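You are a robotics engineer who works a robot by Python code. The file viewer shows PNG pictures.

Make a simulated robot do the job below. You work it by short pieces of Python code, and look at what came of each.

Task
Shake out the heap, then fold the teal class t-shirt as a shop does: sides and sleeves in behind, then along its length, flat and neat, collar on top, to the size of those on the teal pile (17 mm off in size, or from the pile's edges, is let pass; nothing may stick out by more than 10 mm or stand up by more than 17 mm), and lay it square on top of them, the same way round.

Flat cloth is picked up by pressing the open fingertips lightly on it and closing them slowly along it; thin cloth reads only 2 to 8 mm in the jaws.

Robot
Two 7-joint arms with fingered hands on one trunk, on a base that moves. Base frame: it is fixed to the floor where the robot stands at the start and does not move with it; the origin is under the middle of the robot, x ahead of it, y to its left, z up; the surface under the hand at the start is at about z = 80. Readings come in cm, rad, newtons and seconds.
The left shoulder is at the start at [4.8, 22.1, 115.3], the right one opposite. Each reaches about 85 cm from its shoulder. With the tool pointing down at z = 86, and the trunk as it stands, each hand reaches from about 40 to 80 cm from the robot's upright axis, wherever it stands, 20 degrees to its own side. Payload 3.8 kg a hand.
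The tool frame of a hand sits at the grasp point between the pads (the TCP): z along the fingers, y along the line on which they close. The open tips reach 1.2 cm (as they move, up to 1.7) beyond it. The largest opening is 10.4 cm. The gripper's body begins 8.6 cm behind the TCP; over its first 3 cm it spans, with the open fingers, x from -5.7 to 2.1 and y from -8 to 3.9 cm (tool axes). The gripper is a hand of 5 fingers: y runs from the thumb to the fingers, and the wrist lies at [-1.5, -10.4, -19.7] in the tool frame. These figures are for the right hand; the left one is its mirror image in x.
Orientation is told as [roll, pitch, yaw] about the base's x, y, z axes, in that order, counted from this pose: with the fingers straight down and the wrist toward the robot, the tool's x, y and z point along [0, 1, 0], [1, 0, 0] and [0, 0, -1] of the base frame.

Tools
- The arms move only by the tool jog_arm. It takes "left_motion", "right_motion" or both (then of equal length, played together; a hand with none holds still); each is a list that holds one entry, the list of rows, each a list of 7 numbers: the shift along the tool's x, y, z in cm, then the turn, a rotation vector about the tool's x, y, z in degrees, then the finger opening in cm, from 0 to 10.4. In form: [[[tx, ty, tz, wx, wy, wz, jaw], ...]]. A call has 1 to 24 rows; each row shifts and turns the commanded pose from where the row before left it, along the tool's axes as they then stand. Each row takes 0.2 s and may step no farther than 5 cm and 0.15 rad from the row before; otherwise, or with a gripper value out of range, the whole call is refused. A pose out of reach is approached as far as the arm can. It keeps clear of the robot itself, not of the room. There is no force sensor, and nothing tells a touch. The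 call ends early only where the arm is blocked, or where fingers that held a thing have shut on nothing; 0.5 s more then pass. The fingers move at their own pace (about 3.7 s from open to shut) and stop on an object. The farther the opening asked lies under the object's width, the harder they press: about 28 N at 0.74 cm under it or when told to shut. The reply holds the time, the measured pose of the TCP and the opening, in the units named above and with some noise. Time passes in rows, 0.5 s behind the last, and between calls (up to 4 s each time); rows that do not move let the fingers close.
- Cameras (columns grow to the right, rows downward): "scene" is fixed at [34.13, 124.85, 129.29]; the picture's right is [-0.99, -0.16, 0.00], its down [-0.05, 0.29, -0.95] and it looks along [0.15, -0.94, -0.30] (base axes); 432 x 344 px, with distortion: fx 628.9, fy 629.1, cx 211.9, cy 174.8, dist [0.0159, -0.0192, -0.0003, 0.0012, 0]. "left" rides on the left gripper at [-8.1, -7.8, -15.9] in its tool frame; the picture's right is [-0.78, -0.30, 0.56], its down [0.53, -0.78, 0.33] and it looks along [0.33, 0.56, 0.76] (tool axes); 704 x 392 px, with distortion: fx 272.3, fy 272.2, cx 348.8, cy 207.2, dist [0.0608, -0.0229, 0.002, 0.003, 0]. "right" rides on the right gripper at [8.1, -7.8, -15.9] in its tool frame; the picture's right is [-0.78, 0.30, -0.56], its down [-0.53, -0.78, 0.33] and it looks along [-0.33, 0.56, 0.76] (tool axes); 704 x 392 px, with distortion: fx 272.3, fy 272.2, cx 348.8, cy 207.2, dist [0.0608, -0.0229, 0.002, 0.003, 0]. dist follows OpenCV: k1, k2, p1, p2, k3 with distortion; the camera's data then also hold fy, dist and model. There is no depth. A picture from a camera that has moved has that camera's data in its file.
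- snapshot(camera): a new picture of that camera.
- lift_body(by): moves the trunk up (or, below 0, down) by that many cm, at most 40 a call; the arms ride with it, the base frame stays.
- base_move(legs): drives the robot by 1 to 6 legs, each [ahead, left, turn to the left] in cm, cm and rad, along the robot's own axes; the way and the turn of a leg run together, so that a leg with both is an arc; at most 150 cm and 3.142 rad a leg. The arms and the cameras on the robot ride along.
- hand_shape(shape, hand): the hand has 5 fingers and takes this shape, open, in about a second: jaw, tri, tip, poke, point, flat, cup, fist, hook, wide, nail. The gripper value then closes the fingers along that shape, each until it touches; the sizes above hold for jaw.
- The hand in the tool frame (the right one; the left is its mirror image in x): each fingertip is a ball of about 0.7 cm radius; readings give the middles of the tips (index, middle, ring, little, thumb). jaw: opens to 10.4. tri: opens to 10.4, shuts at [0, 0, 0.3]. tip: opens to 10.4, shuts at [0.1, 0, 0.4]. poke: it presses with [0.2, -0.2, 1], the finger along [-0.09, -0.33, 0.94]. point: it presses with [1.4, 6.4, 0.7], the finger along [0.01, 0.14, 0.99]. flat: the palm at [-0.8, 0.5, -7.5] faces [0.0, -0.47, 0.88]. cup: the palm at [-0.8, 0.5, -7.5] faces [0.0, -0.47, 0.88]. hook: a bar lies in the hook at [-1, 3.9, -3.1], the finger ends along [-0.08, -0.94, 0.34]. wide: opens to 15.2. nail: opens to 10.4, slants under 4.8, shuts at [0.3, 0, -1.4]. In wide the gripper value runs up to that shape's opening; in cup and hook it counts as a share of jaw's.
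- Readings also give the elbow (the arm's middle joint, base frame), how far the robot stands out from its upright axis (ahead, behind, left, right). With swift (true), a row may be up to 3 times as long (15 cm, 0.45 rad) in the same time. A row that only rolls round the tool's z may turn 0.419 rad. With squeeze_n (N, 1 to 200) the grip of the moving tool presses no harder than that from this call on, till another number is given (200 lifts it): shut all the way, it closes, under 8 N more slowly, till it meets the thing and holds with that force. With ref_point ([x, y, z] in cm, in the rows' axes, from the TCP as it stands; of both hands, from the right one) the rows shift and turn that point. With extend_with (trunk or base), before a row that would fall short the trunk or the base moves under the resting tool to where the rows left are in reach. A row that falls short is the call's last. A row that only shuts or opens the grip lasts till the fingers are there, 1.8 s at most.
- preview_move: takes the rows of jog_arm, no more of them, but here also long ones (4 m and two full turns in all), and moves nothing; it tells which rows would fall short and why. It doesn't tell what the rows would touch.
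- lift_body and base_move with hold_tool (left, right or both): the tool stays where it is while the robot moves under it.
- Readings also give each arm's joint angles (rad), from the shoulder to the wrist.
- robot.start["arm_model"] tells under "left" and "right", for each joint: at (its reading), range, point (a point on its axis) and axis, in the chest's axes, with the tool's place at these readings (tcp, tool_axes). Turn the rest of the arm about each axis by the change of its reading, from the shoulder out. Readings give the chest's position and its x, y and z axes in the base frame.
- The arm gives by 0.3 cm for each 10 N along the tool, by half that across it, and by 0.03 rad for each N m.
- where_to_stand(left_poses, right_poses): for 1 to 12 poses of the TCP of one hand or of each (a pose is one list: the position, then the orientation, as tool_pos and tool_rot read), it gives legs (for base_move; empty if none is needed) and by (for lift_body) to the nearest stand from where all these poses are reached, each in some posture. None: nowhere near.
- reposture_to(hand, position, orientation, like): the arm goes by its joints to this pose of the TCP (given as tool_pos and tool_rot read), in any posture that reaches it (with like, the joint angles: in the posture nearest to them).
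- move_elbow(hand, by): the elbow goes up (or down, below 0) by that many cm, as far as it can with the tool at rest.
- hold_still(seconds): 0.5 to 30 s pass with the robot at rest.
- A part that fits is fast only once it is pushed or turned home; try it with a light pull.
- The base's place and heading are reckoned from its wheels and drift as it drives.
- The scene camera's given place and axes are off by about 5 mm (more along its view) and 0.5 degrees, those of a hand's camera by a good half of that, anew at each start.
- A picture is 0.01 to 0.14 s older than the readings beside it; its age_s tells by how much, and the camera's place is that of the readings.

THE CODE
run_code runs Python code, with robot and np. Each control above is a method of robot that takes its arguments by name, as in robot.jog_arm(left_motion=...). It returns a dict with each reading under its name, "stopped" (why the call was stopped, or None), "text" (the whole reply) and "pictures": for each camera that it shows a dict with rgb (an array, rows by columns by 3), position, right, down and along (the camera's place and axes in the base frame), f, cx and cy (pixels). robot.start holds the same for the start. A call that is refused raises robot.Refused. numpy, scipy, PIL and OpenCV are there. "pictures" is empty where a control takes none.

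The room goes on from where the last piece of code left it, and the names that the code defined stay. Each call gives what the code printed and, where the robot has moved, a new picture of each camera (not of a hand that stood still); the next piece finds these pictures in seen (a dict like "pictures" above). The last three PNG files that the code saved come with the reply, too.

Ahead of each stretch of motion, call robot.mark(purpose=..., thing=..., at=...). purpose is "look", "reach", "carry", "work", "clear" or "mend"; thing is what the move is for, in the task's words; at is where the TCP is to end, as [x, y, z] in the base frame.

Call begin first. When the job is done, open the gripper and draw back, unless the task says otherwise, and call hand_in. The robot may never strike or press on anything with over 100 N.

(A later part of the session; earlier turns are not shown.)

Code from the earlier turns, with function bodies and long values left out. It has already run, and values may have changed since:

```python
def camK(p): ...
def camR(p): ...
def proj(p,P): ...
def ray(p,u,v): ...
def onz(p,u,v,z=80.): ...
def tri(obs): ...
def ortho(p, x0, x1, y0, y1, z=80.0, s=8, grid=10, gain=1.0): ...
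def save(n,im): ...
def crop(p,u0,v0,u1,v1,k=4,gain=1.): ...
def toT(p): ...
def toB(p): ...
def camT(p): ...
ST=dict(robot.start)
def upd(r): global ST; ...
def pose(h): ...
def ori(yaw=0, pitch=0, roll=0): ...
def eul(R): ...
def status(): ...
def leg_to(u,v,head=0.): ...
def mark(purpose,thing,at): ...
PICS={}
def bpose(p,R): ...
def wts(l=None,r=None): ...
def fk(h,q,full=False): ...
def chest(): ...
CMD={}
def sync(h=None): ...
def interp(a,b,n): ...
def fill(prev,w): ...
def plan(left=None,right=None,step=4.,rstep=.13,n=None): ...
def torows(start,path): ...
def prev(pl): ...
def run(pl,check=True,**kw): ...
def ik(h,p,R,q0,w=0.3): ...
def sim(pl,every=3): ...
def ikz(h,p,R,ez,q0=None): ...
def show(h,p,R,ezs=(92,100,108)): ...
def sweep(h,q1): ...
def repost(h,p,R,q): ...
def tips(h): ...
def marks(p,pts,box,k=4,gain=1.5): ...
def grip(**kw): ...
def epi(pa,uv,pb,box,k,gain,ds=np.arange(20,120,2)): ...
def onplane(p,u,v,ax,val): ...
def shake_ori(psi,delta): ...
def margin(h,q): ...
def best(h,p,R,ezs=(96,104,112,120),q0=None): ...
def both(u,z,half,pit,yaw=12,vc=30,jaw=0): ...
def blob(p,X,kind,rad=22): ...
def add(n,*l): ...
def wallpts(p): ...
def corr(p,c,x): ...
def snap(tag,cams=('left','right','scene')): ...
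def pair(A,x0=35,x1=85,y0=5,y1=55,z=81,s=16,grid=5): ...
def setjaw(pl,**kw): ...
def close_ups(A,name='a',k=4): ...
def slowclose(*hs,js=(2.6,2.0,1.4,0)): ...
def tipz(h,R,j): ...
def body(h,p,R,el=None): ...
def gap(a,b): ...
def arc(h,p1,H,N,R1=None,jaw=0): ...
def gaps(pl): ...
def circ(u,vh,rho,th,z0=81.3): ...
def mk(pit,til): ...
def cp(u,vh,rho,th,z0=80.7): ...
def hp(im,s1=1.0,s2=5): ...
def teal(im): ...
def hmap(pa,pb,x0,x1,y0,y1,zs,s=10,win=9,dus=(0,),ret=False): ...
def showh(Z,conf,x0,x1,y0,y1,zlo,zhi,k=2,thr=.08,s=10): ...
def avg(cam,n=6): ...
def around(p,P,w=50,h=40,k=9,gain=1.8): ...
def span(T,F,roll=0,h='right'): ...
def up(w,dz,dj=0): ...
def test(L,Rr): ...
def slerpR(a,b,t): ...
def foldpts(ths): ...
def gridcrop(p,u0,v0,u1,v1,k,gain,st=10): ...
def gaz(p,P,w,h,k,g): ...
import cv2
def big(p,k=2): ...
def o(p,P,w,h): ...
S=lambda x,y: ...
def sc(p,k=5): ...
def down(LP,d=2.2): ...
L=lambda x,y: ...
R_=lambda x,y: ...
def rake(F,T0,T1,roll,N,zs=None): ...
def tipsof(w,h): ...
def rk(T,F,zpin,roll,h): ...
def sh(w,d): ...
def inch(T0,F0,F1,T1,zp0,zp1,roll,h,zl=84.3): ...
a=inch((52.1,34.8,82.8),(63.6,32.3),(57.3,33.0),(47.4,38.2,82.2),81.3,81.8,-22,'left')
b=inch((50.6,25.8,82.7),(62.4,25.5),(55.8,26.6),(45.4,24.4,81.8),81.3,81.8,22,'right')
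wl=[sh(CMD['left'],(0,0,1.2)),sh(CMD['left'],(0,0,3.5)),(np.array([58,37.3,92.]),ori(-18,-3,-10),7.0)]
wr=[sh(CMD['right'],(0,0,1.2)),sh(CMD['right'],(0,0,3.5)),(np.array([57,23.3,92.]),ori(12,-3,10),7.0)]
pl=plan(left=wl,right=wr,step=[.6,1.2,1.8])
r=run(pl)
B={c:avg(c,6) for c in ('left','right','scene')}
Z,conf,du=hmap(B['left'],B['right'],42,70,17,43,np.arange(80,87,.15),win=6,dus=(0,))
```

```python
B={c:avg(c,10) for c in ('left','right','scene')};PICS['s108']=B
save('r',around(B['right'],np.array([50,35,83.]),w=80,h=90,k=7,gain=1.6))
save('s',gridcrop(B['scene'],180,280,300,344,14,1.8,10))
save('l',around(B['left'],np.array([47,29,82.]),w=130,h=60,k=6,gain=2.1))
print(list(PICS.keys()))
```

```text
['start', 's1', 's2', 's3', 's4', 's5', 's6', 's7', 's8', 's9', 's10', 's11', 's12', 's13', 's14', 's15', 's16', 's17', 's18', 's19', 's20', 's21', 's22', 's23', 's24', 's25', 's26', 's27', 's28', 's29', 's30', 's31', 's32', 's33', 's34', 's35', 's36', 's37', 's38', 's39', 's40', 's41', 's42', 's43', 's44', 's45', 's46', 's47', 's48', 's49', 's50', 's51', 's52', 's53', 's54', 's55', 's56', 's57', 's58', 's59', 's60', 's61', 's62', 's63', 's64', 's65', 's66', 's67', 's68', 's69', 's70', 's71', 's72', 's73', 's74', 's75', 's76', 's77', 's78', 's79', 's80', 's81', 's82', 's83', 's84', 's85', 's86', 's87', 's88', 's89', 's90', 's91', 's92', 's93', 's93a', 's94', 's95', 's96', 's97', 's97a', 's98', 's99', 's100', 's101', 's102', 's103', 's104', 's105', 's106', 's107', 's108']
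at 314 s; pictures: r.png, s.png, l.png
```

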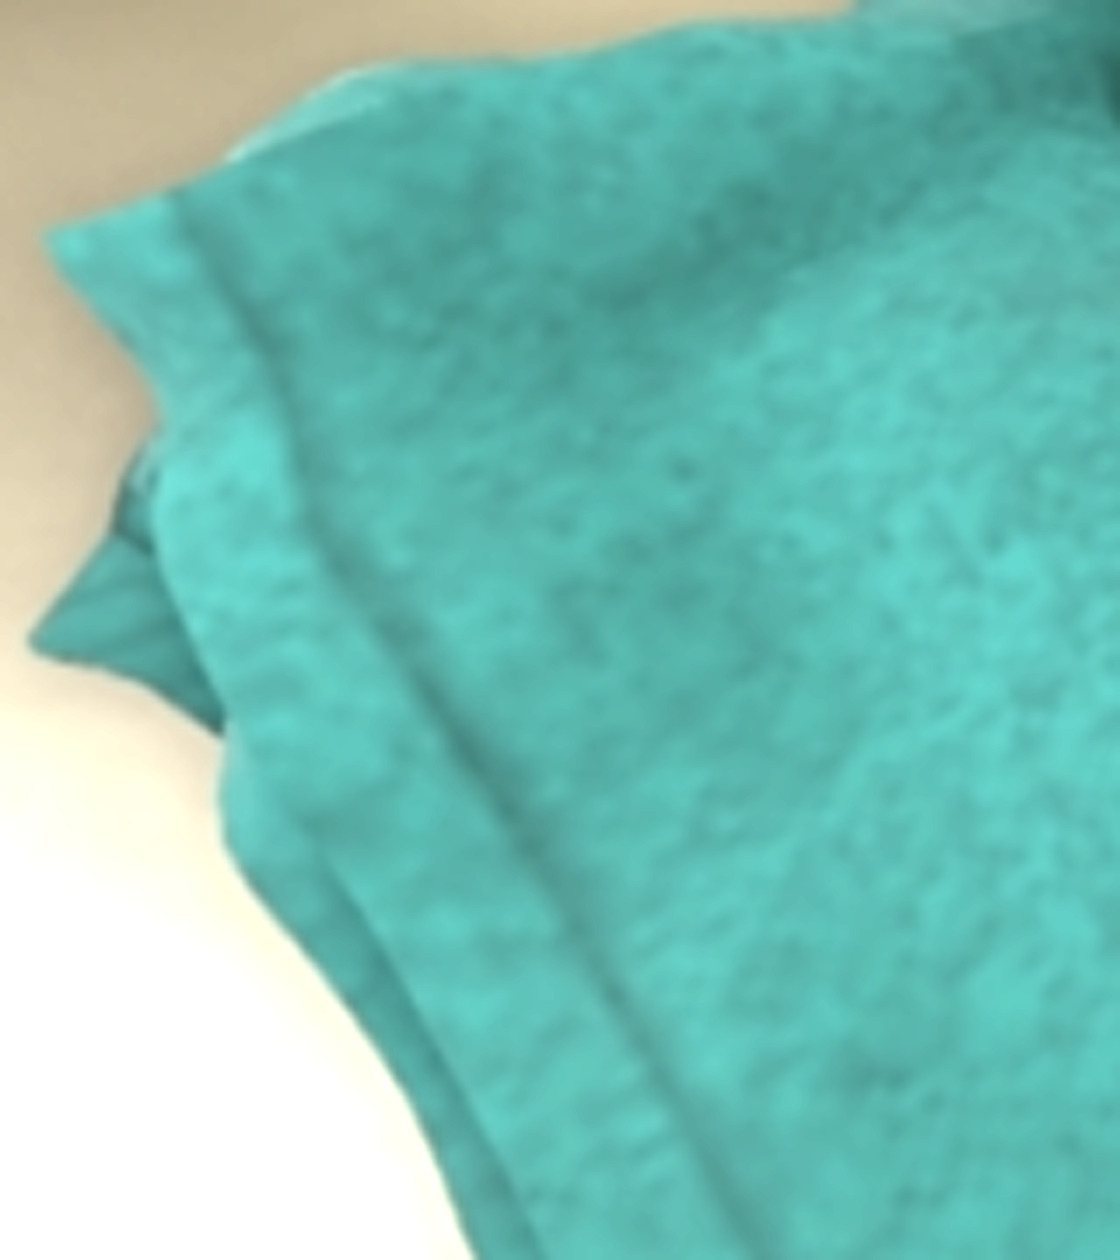

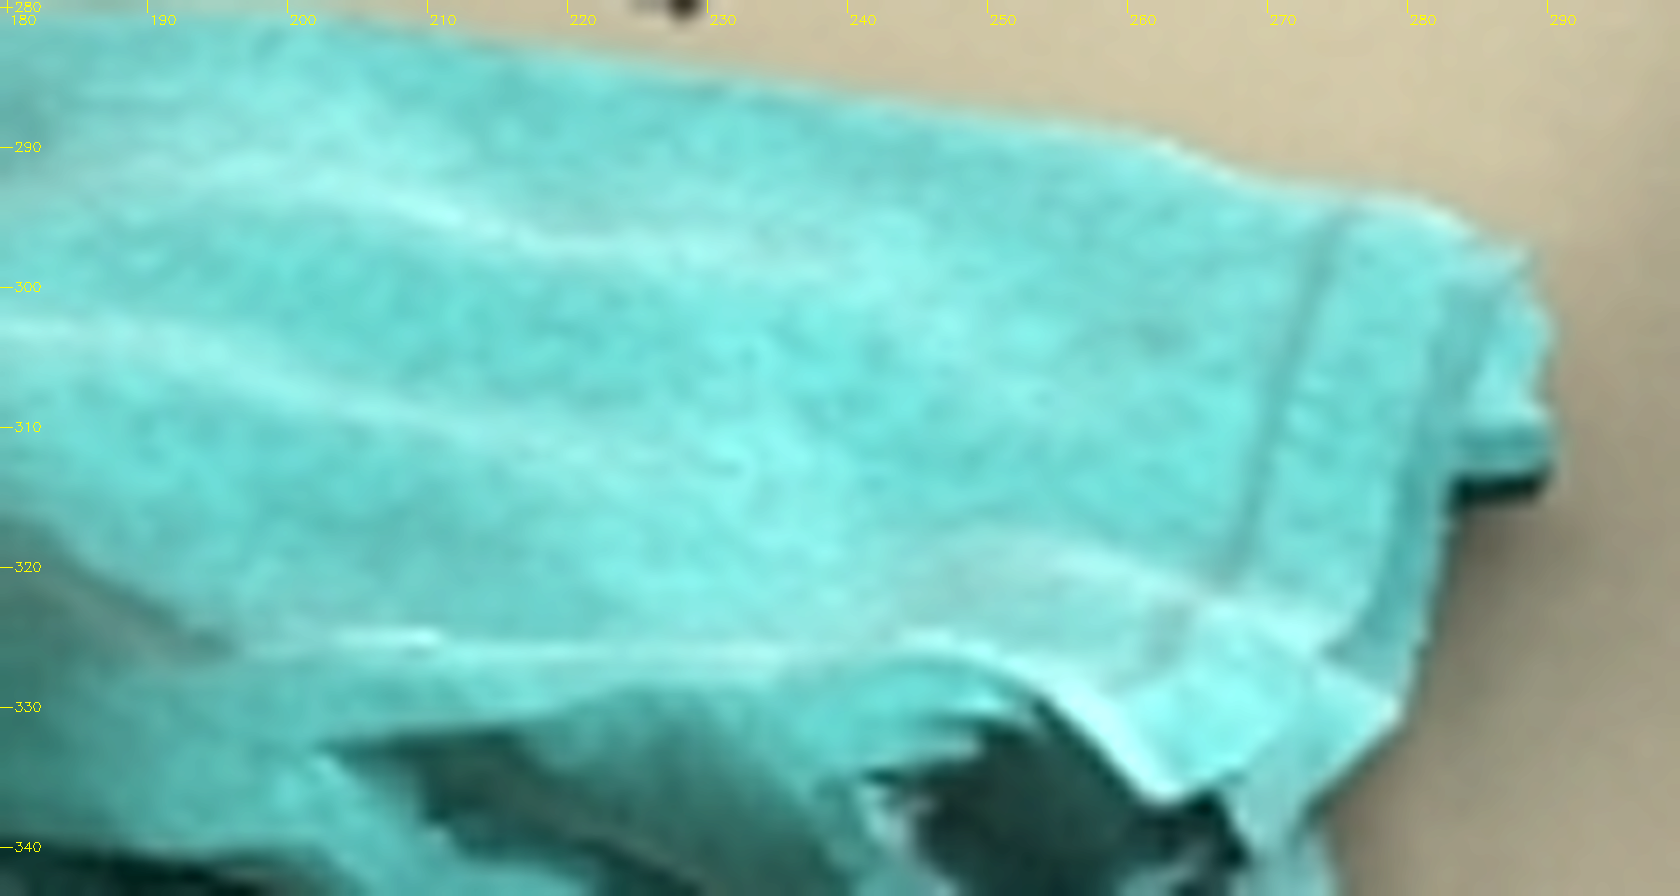

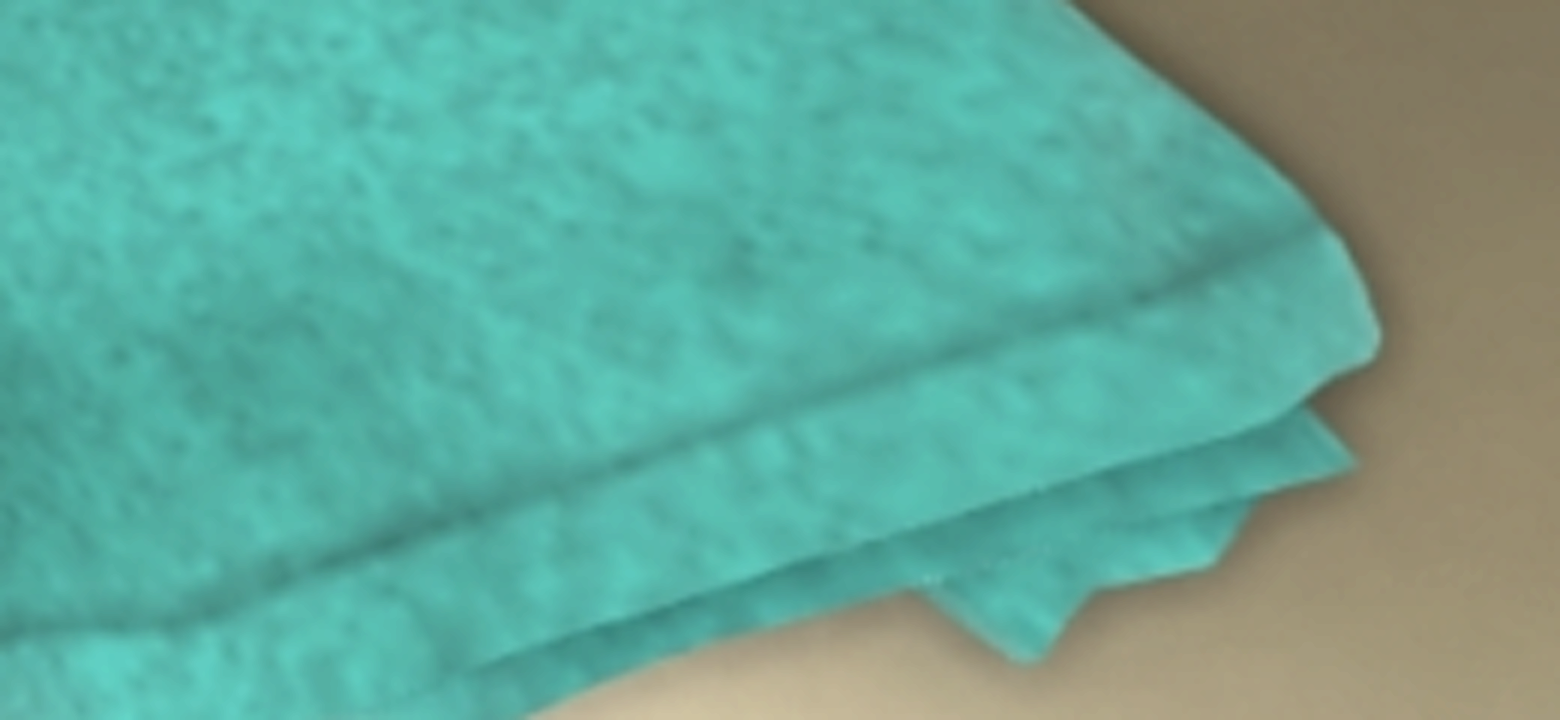

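```python
def contour(p):
    m=teal(p['rgb']).astype(np.uint8); m=cv2.morphologyEx(m,cv2.MORPH_OPEN,np.ones((3,3),np.uint8))
    c=proj(p,np.array([[56,30,83.]]))[0].round().astype(int)
    n,lab=cv2.connectedComponents(m); mm=(lab==lab[c[1],c[0]]).astype(np.uint8)
    cs,_=cv2.findContours(mm,cv2.RETR_EXTERNAL,cv2.CHAIN_APPROX_NONE); return max(cs,key=len)[:,0,:]
ang=np.radians(-16);ax=np.array([np.cos(ang),np.sin(ang),0]);bx=np.array([-np.sin(ang),np.cos(ang),0])
for c in ('left','right','scene'):
    p=B[c];C=contour(p);out=[]
    for u,v in C:
        d=ray(p,u,v);o_=p['position']
        da,dz=d@ax,d[2];L_=np.hypot(da,dz);n=np.array([-dz,da])/L_
        r_=1.25;zc=81.35
        # tangent: n.(x-o)=-r
        ac=o_@ax+(-r_-n[1]*(zc-o_[2]))/n[0]
        X=onz(p,u,v,zc+r_*n[1]);out.append((X@bx,ac+r_))
    out=np.array(out)
    print(c,[(b,round(float(out[np.abs(out[:,0]-b)<.4,1].max()),2)) for b in range(37,54,2) if (np.abs(out[:,0]-b)<.4).any()])
def G2(bL,bR,aT,aF,zT,zF,roll,yaw):
    W={}
    for h,b,s in(('left',bL,-1),('right',bR,1)):
        T=ax*aT+bx*b+[0,0,zT];F=ax*aF+bx*(b+s*np.tan(np.radians(yaw))*(aF-aT))
        W[h]=rk(T,F[:2],zF,s*roll,h)
    return W
def gp(W):
    q={h:np.array(ST[h+'_joint angles']) for h in W};Bd={}
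    for h in W:
        for _ in range(3): q[h],e,pts=ik(h,W[h][0],W[h][1],q[h],.1)
        Bd[h]=body(h,W[h][0],W[h][1],pts[3])
    return round(gap(Bd['left'],Bd['right']),1)
for roll in (10,13,16,19):
    for yaw in (0,8,15):
        W0=G2(50.1,39.1,52.1,57,81.4,80.85,roll,yaw);W1=G2(50.1,39.1,52.1,54,81.3,80.85,roll,yaw)
        print(roll,yaw,gp(W0),gp(W1),eul(W0['left'][1]).round(0),eul(W1['left'][1]).round(0))
```

```text
left [(37, 55.68), (39, 55.91), (41, 55.97), (43, 56.02), (45, 56.02), (47, 55.95), (49, 55.83), (51, 55.63), (53, 53.53)]
right [(37, 55.41), (39, 55.83), (41, 55.84), (43, 55.94), (45, 55.94), (47, 55.89), (49, 55.75), (51, 55.62), (53, 55.19)]
scene [(37, 55.21), (39, 55.96), (41, 55.97), (43, 56.13), (45, 56.13), (47, 56.08), (49, 55.99), (51, 55.81), (53, 55.68)]
10 0 -3.5 -3.5 [-10.   2. -16.] [-10.   3. -16.]
10 8 -2.1 -1.8 [-10.   2. -24.] [-10.   3. -24.]
10 15 -0.8 -0.2 [-10.   2. -31.] [-10.   3. -31.]
13 0 -1.6 -1.6 [-13.   2. -16.] [-13.   2. -16.]
13 8 -0.2 0.2 [-13.   2. -24.] [-13.   2. -24.]
13 15 1.1 2.0 [-13.   2. -31.] [-13.   2. -31.]
16 0 0.3 0.3 [-16.   1. -16.] [-16.  -1. -16.]
16 8 1.8 2.4 [-16.   1. -24.] [-16.  -1. -24.]
16 15 3.1 4.2 [-16.   1. -31.] [-16.  -1. -31.]
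19 0 2.3 2.3 [-19.  -1. -16.] [-19.  -5. -16.]
19 8 3.9 4.6 [-19.  -1. -24.] [-19.  -5. -24.]
19 15 5.3 6.7 [-19.  -1. -31.] [-19.  -5. -31.]
at 314 s; pictures: none, as the robot has not moved
```

```python
def G3(aT,aF,zT,zF,roll=16,yaw=8,bL=50.2,bR=39.0,dL=-.15):
    W={}
    for h,b,s,da in(('left',bL,-1,dL),('right',bR,1,0)):
        T=ax*(aT+da)+bx*b+[0,0,zT];F=ax*(aF+da)+bx*(b+s*np.tan(np.radians(yaw))*(aF-aT))
        W[h]=rk(T,F[:2],zF,s*roll,h)
    return W
def seq(Ws,**kw): return plan(left=[W['left'] for W in Ws],right=[W['right'] for W in Ws],**kw)
def shW(W,d): return {h:sh(W[h],d) for h in W}
W0=G3(51.9,57.4,81.35,80.72)
pl=seq([shW(W0,(0,0,6)),shW(W0,(0,0,1.8)),W0],step=[2,1.6,.6],n=[5,0,0]);gaps(pl)
mark('reach','teal class t-shirt',list((W0['left'][0]+W0['right'][0])/2))
r=run(pl)
def ab(P): P=np.array(P);return np.c_[P@ax,P@bx,P[:,2]].round(2)
print(ab(tips('left')),ab(tips('right')),sep='\n')
def look(tag,P=(65,28,81)):
    A={c:avg(c,4) for c in ('left','right','scene')};PICS[tag]=A
    save('s',gridcrop(A['scene'],100,250,220,344,11,1.7,10))
    save('l',around(A['left'],np.array(P,float),w=150,h=110,k=4,gain=2.0));save('r',around(A['right'],np.array(P,float),w=150,h=110,k=4,gain=1.5))
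    return A
A=look('s109')
```

```text
gaps [3.8, 3.3, 2.9, 2.5, 2.2, 1.8, 1.8, 1.8, 1.8, 1.8, 1.8, 1.8]
preview 12 rows: ok
left err [0.03 0.01 0.15] 0.4 tips [[-0.62, 2.65, 0.32], [1.16, 2.68, 0.36], [2.76, 2.82, 0.05], [4.35, 3.0, -1.17], [-0.03, -2.8, 0.31]]
right err [-0.03  0.1   0.26] 0.5 tips [[0.61, 2.71, 0.42], [-1.13, 2.68, 0.45], [-2.85, 2.78, -0.07], [-4.15, 3.04, -1.23], [-0.04, -2.83, 0.26]]
left [66.2  32.95 81.71] rpy [-16.2   1.4 -24.2] open 4.13 elbow [31. 59. 96.] q [0.901, 0.37, -0.7, 1.37, 0.881, -1.131, 0.211]
right [63.36 22.8  81.82] rpy [16.3  1.8 -8.3] open 4.06 elbow [29. -5. 94.] q [0.794, 0.433, -0.796, 1.689, 0.401, -1.281, 1.054]
base [ 5.6 28. ] 0.003 chest [  6.6  27.9 115. ] t 317.1 stopped None
[[57.07 48.87 81.51]
 [57.33 50.55 80.98]
 [57.7  52.13 80.82]
 [58.16 53.95 81.55]
 [51.75 50.21 81.49]]
[[57.2  40.44 81.5 ]
 [57.38 38.79 80.99]
 [57.72 37.02 81.  ]
 [58.21 35.5  81.74]
 [51.8  39.03 81.65]]
at 317 s; pictures: scene, right, left, s.png, l.png, r.png
```

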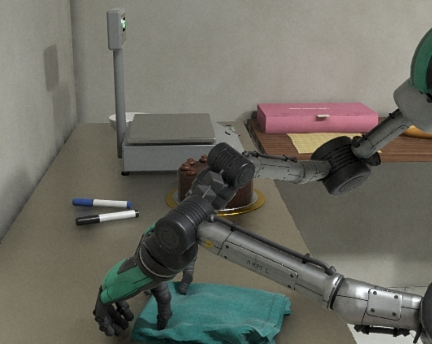

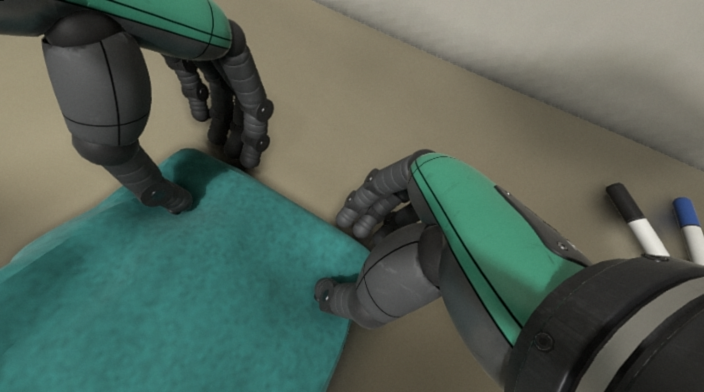

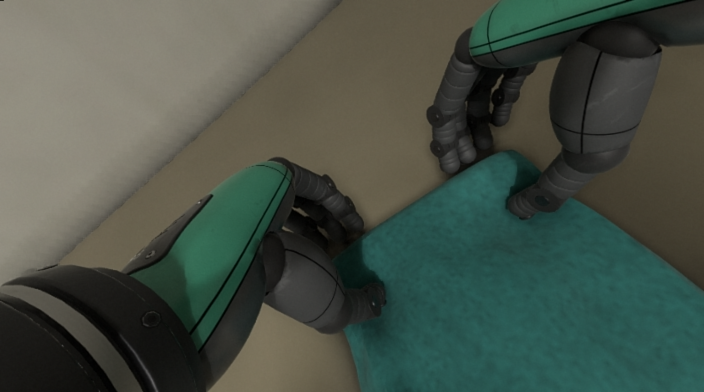

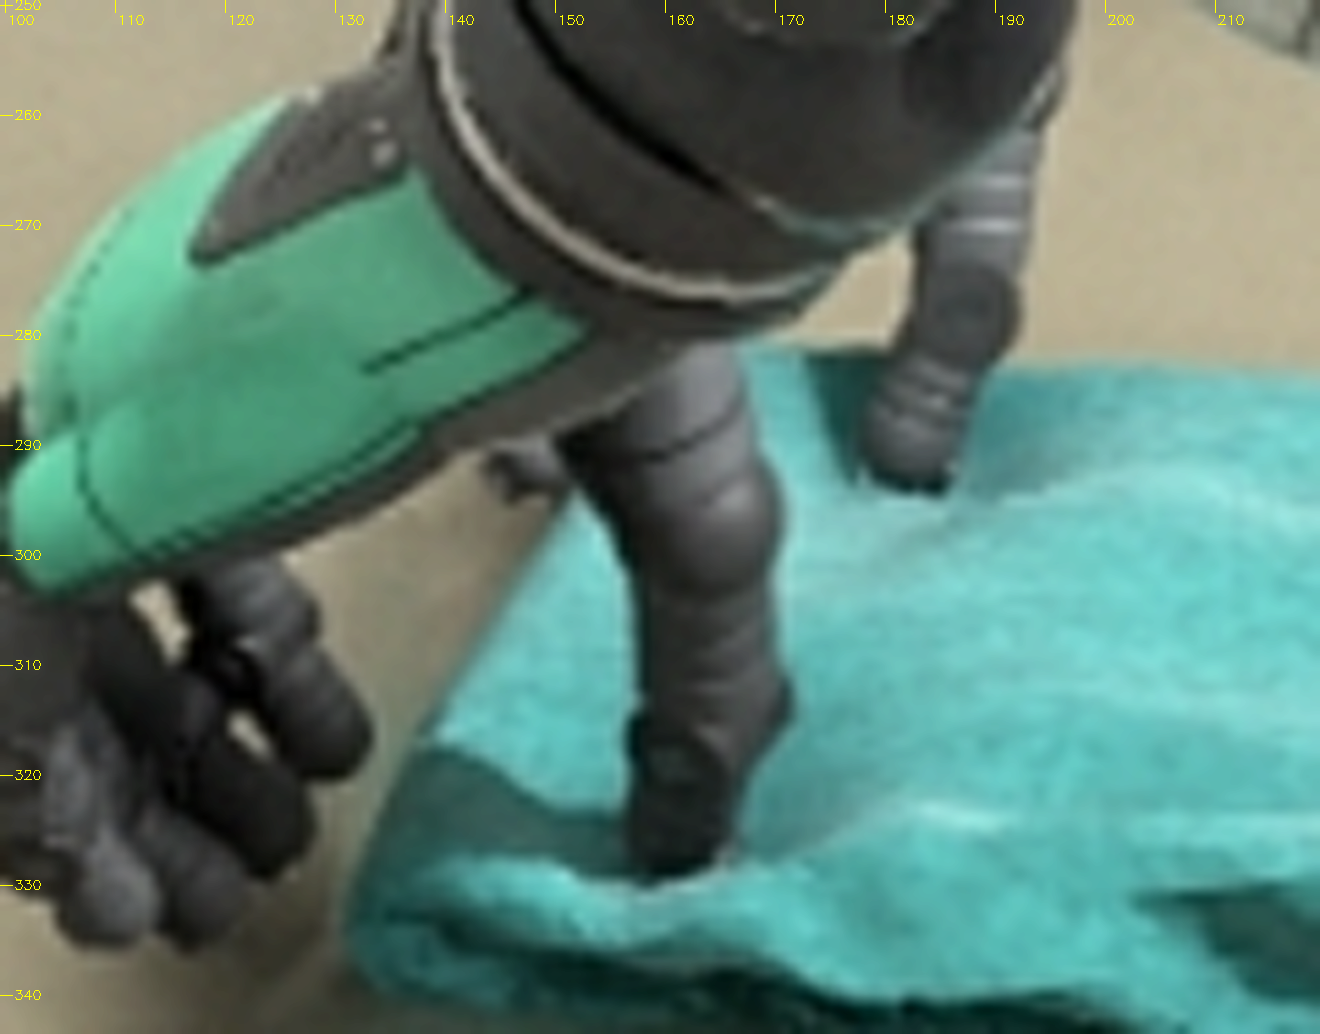

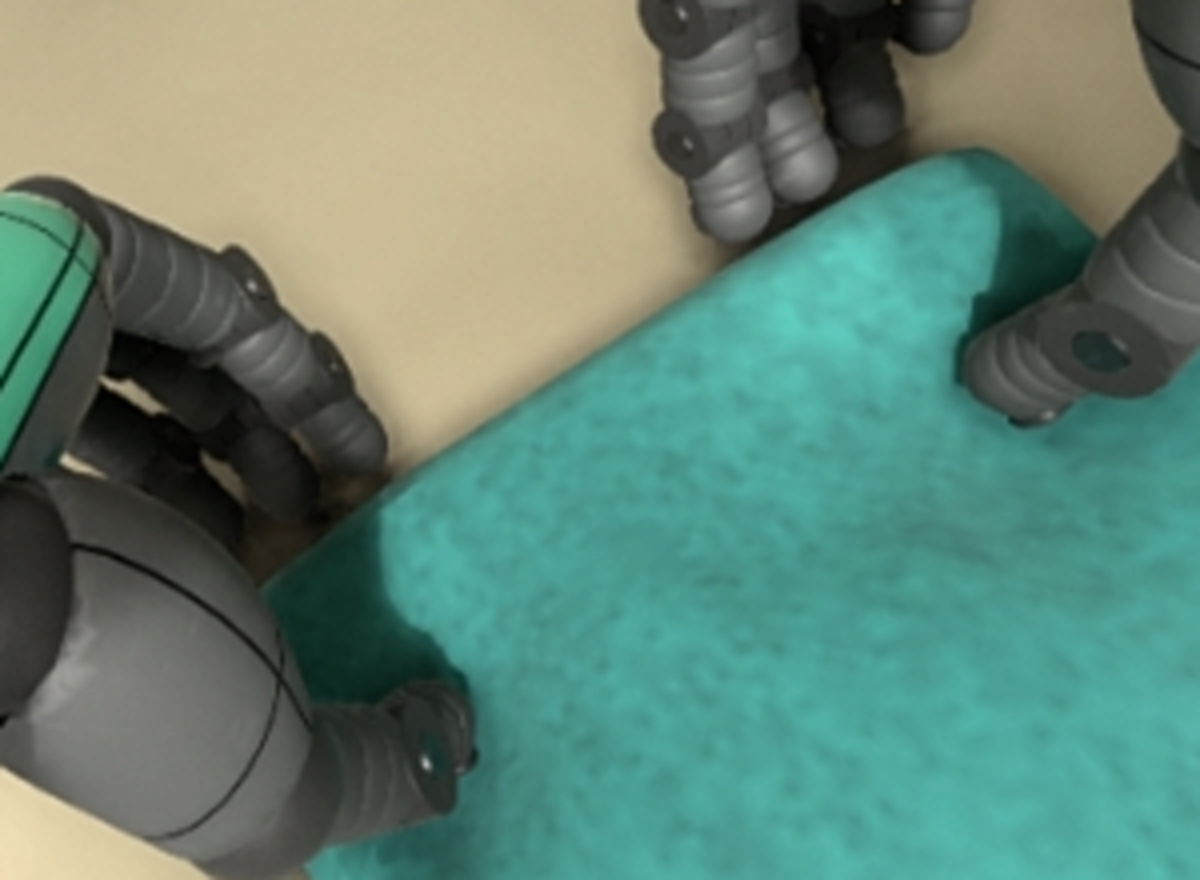

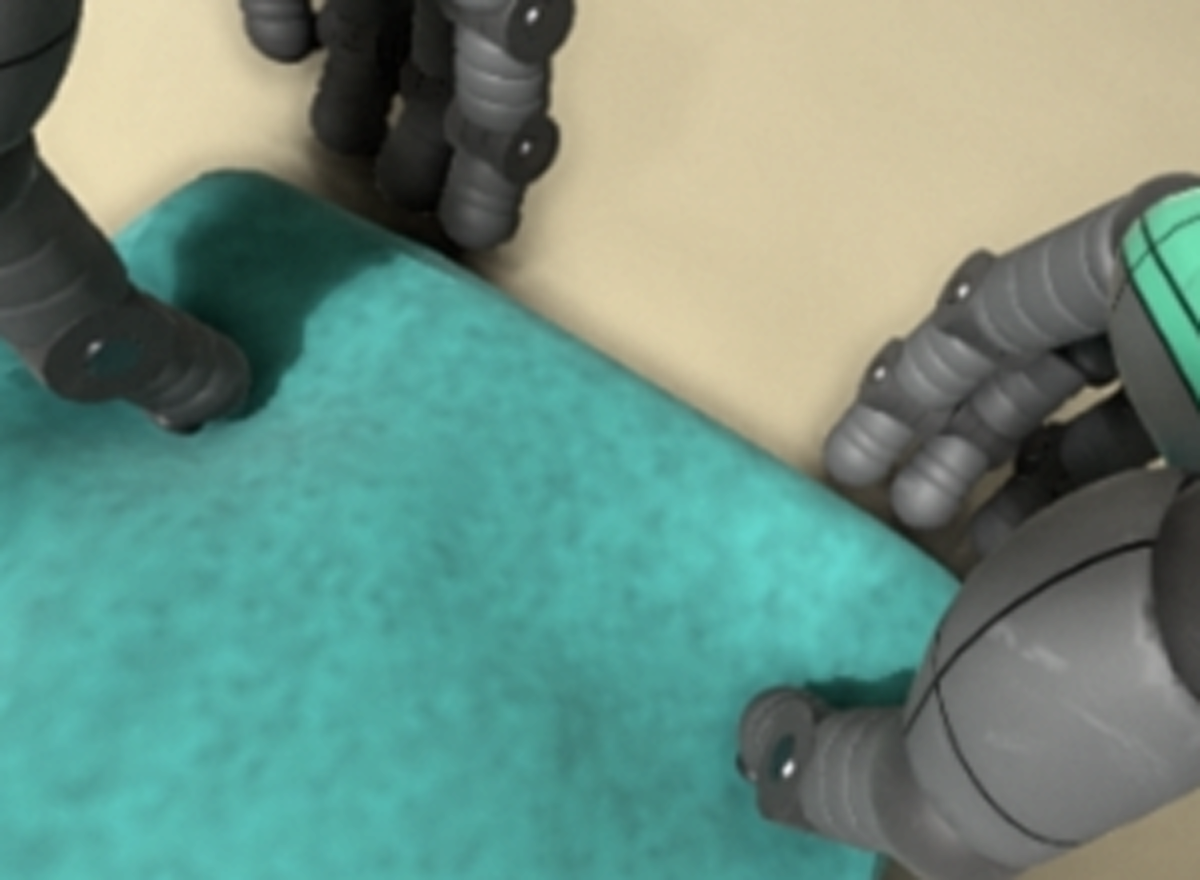

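```python
Ws=[G3(51.9,a_,81.35,z_) for a_,z_ in [(56.9,80.72),(56.4,80.72),(56.0,80.8),(55.7,81.3),(55.4,81.8),(55.0,82.2)]]
print([round(W['left'][2],2) for W in Ws],[eul(W['left'][1]).round(0) for W in Ws])
pl=seq(Ws);gaps(pl)
mark('work','teal class t-shirt',list((Ws[-1]['left'][0]+Ws[-1]['right'][0])/2))
r=run(pl)
print(ab(tips('left')),ab(tips('right')),sep='\n')
A=look('s110')
```

```text
[np.float64(3.51), np.float64(3.0), np.float64(2.59), np.float64(2.3), np.float64(2.08), np.float64(1.8)] [array([-16.,   2., -24.]), array([-16.,   2., -24.]), array([-16.,   1., -24.]), array([-16.,  -6., -24.]), array([-16., -15., -24.]), array([-16., -23., -24.])]
gaps [1.9, 1.9, 2.1, 2.8, 3.1, 3.5, 3.8, 4.1]
preview 8 rows: ok
left err [0.05 0.06 0.12] 0.3 tips [[-0.52, 1.67, 0.42], [1.1, 1.61, 0.39], [2.77, 1.68, 0.0], [4.31, 1.77, -1.16], [-0.15, -1.47, 0.21]]
right err [0.06 0.1  0.06] 0.4 tips [[0.63, 1.08, 0.51], [-1.2, 1.31, 0.45], [-2.78, 0.77, -0.01], [-4.21, 1.04, -1.18], [0.08, -1.06, 0.25]]
left [64.98 33.56 82.38] rpy [-16.1 -22.9 -24.2] open 1.73 elbow [24. 63. 92.] q [0.606, 0.534, -0.627, 1.669, 0.817, -0.667, 0.157]
right [62.11 22.99 82.32] rpy [ 16.3 -22.6  -8.4] open 1.13 elbow [24. -7. 92.] q [0.6, 0.529, -0.887, 1.908, -0.155, -1.061, 1.293]
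base [ 5.6 28. ] 0.003 chest [  6.7  27.9 114.9] t 319.4 stopped None
[[54.75 49.33 82.79]
 [55.08 50.86 82.38]
 [55.42 52.54 82.33]
 [55.49 54.35 82.99]
 [51.91 50.15 81.66]]
[[54.37 40.11 82.45]
 [54.99 38.4  82.12]
 [54.72 36.71 81.91]
 [54.91 35.02 82.68]
 [52.46 39.25 81.71]]
at 320 s; pictures: scene, right, left, s.png, l.png, r.png
```

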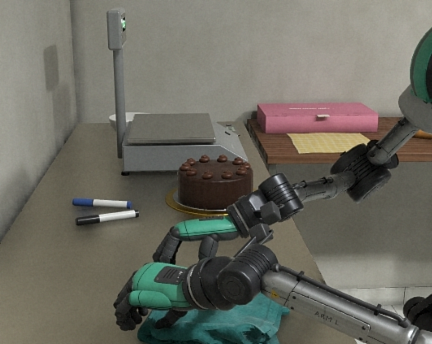

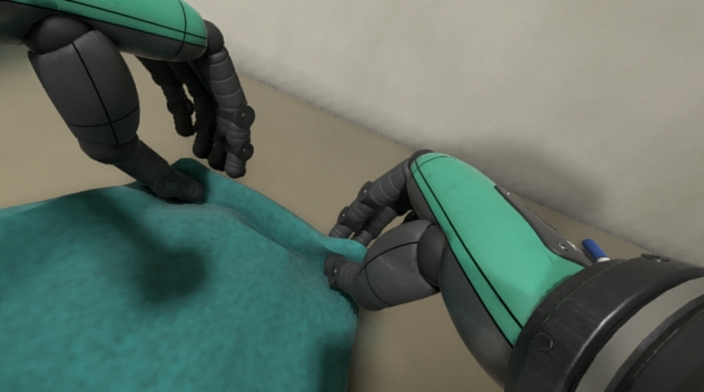

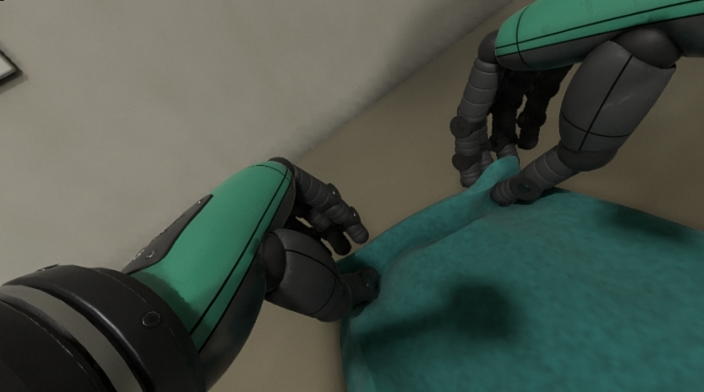

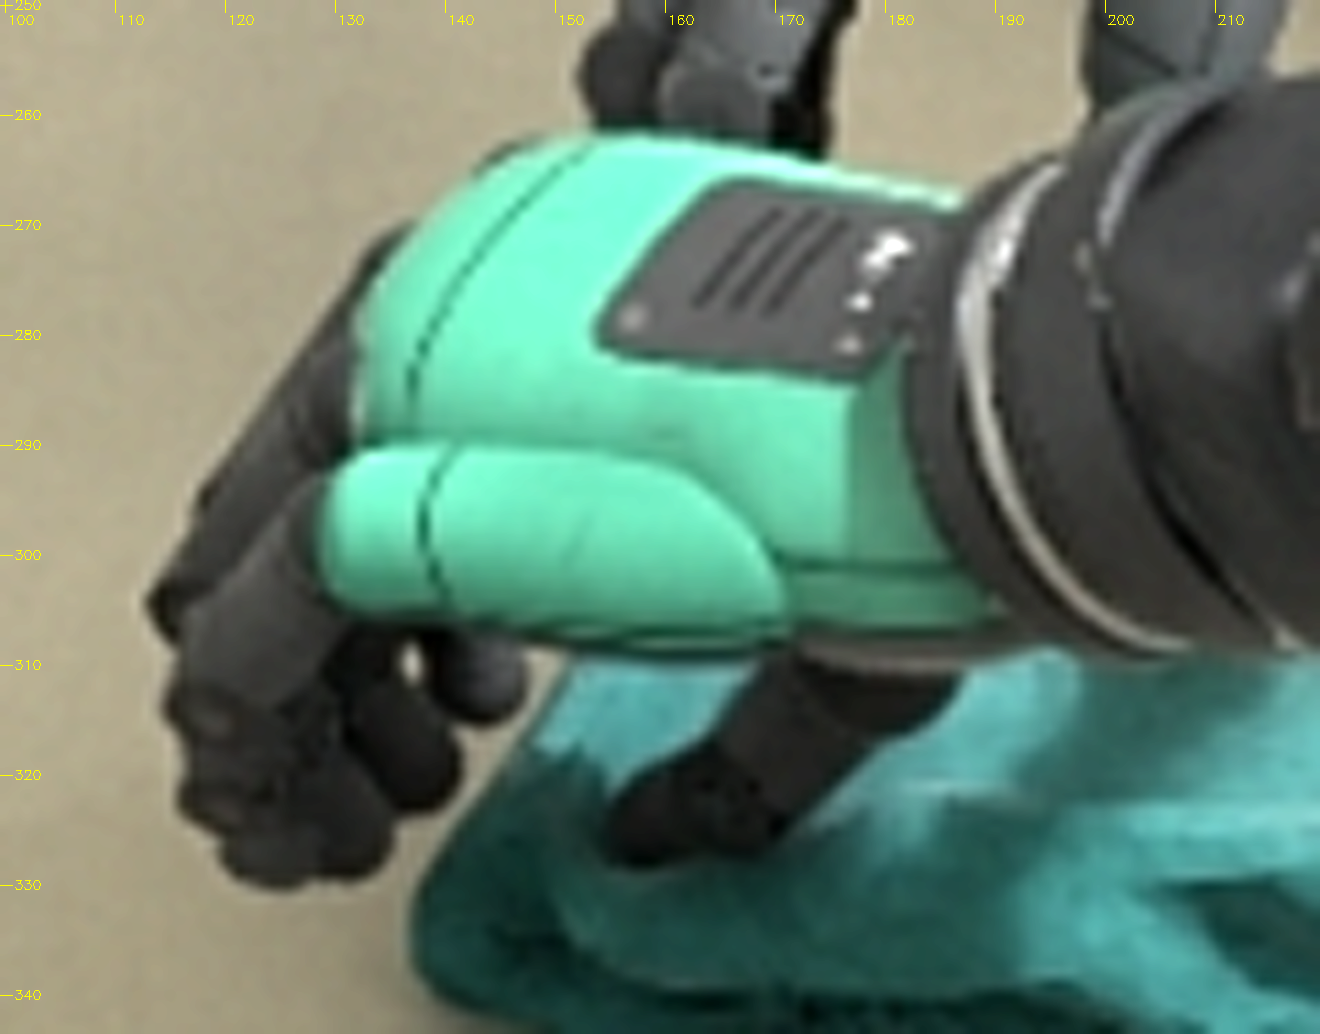

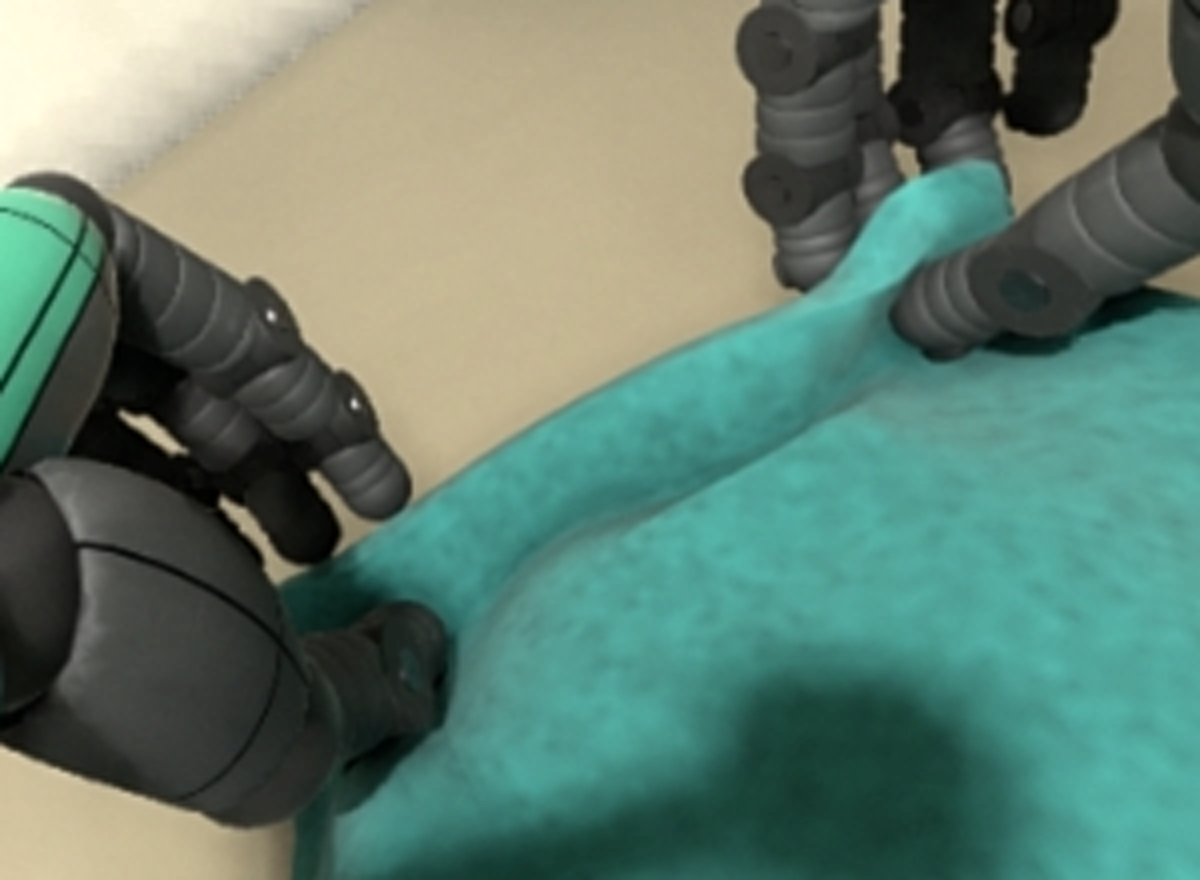

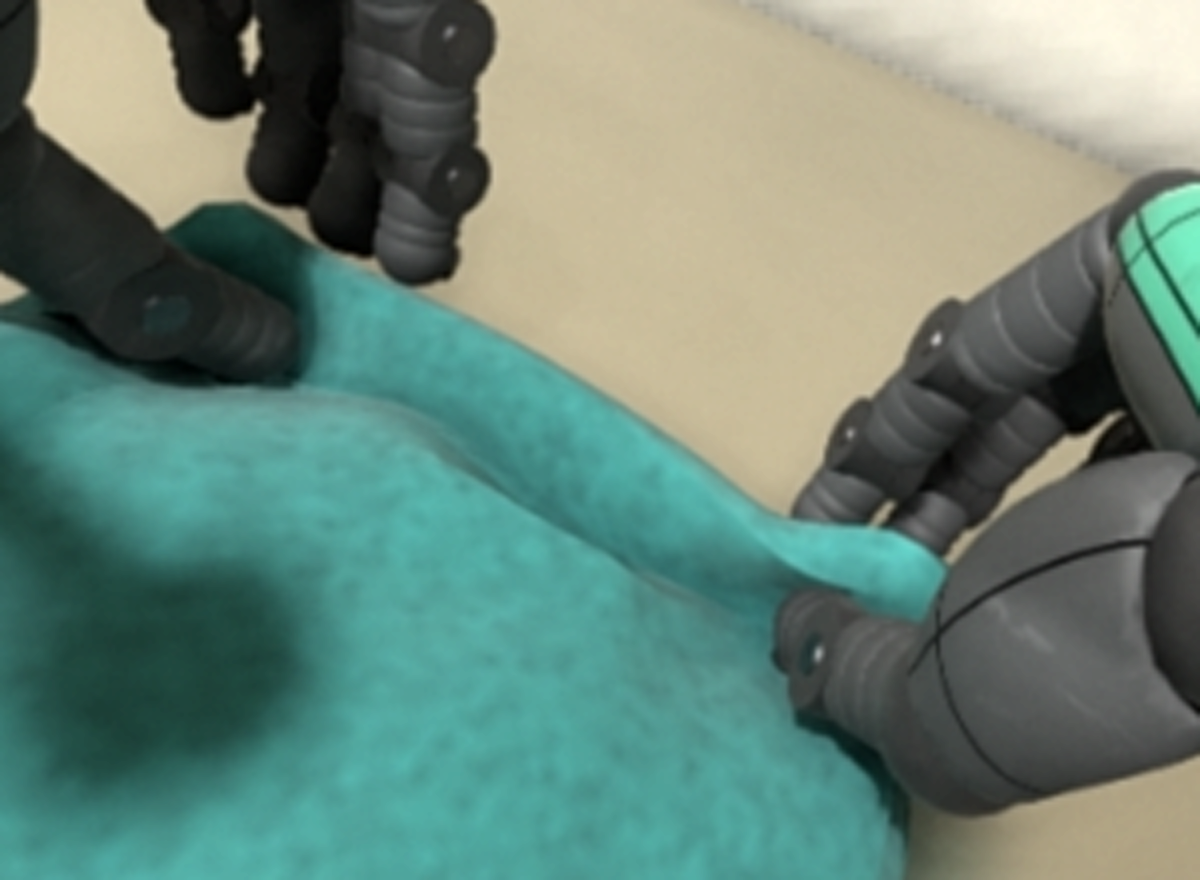

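```python
Ws=[G3(51.9,a_,zt,z_) for a_,zt,z_ in [(55.5,81.35,81.9),(55.7,81.3,81.3),(55.7,81.25,80.72),(55.2,81.2,80.7),(54.7,81.2,80.7)]]
print([round(W['left'][2],2) for W in Ws],[eul(W['left'][1]).round(0) for W in Ws])
pl=seq(Ws);gaps(pl)
r=run(pl)
print(ab(tips('left')),ab(tips('right')),sep='\n')
A=look('s111')
```

```text
[np.float64(2.2), np.float64(2.31), np.float64(2.29), np.float64(1.78), np.float64(1.28)] [array([-16., -16., -24.]), array([-16.,  -7., -24.]), array([-16.,   1., -24.]), array([-16.,   0., -24.]), array([-16.,   0., -24.])]
gaps [3.5, 3.2, 2.8, 2.5, 2.1, 2.3, 2.3]
preview 7 rows: ok
left err [-0.08  0.06  0.15] 0.5 tips [[-0.55, 1.13, 0.26], [1.08, 1.25, 0.28], [2.81, 0.99, 0.12], [4.33, 1.24, -1.26], [-0.09, -0.66, 0.02]]
right err [-0.01  0.16  0.18] 0.3 tips [[0.55, 1.16, 0.23], [-0.95, 1.39, 0.22], [-2.69, 1.2, 0.01], [-4.33, 1.41, -1.19], [0.13, -0.77, 0.07]]
left [64.84 33.56 81.62] rpy [-16.1   0.6 -24.4] open 1.42 elbow [30. 60. 95.] q [0.86, 0.424, -0.707, 1.459, 0.883, -1.119, 0.239]
right [62.02 23.05 81.65] rpy [16.2  0.6 -8.1] open 1.7 elbow [28. -5. 94.] q [0.77, 0.461, -0.817, 1.754, 0.37, -1.283, 1.094]
base [ 5.6 28. ] 0.004 chest [  6.6  27.9 115. ] t 321.6 stopped None
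[[54.1  49.37 81.51]
 [54.45 50.9  81.04]
 [54.43 52.62 80.71]
 [54.96 54.41 81.62]
 [52.41 50.14 81.63]]
[[54.33 40.   81.57]
 [54.75 38.6  81.16]
 [54.8  36.86 80.88]
 [55.27 35.   81.57]
 [52.48 39.29 81.63]]
at 322 s; pictures: scene, right, left, s.png, l.png, r.png
```

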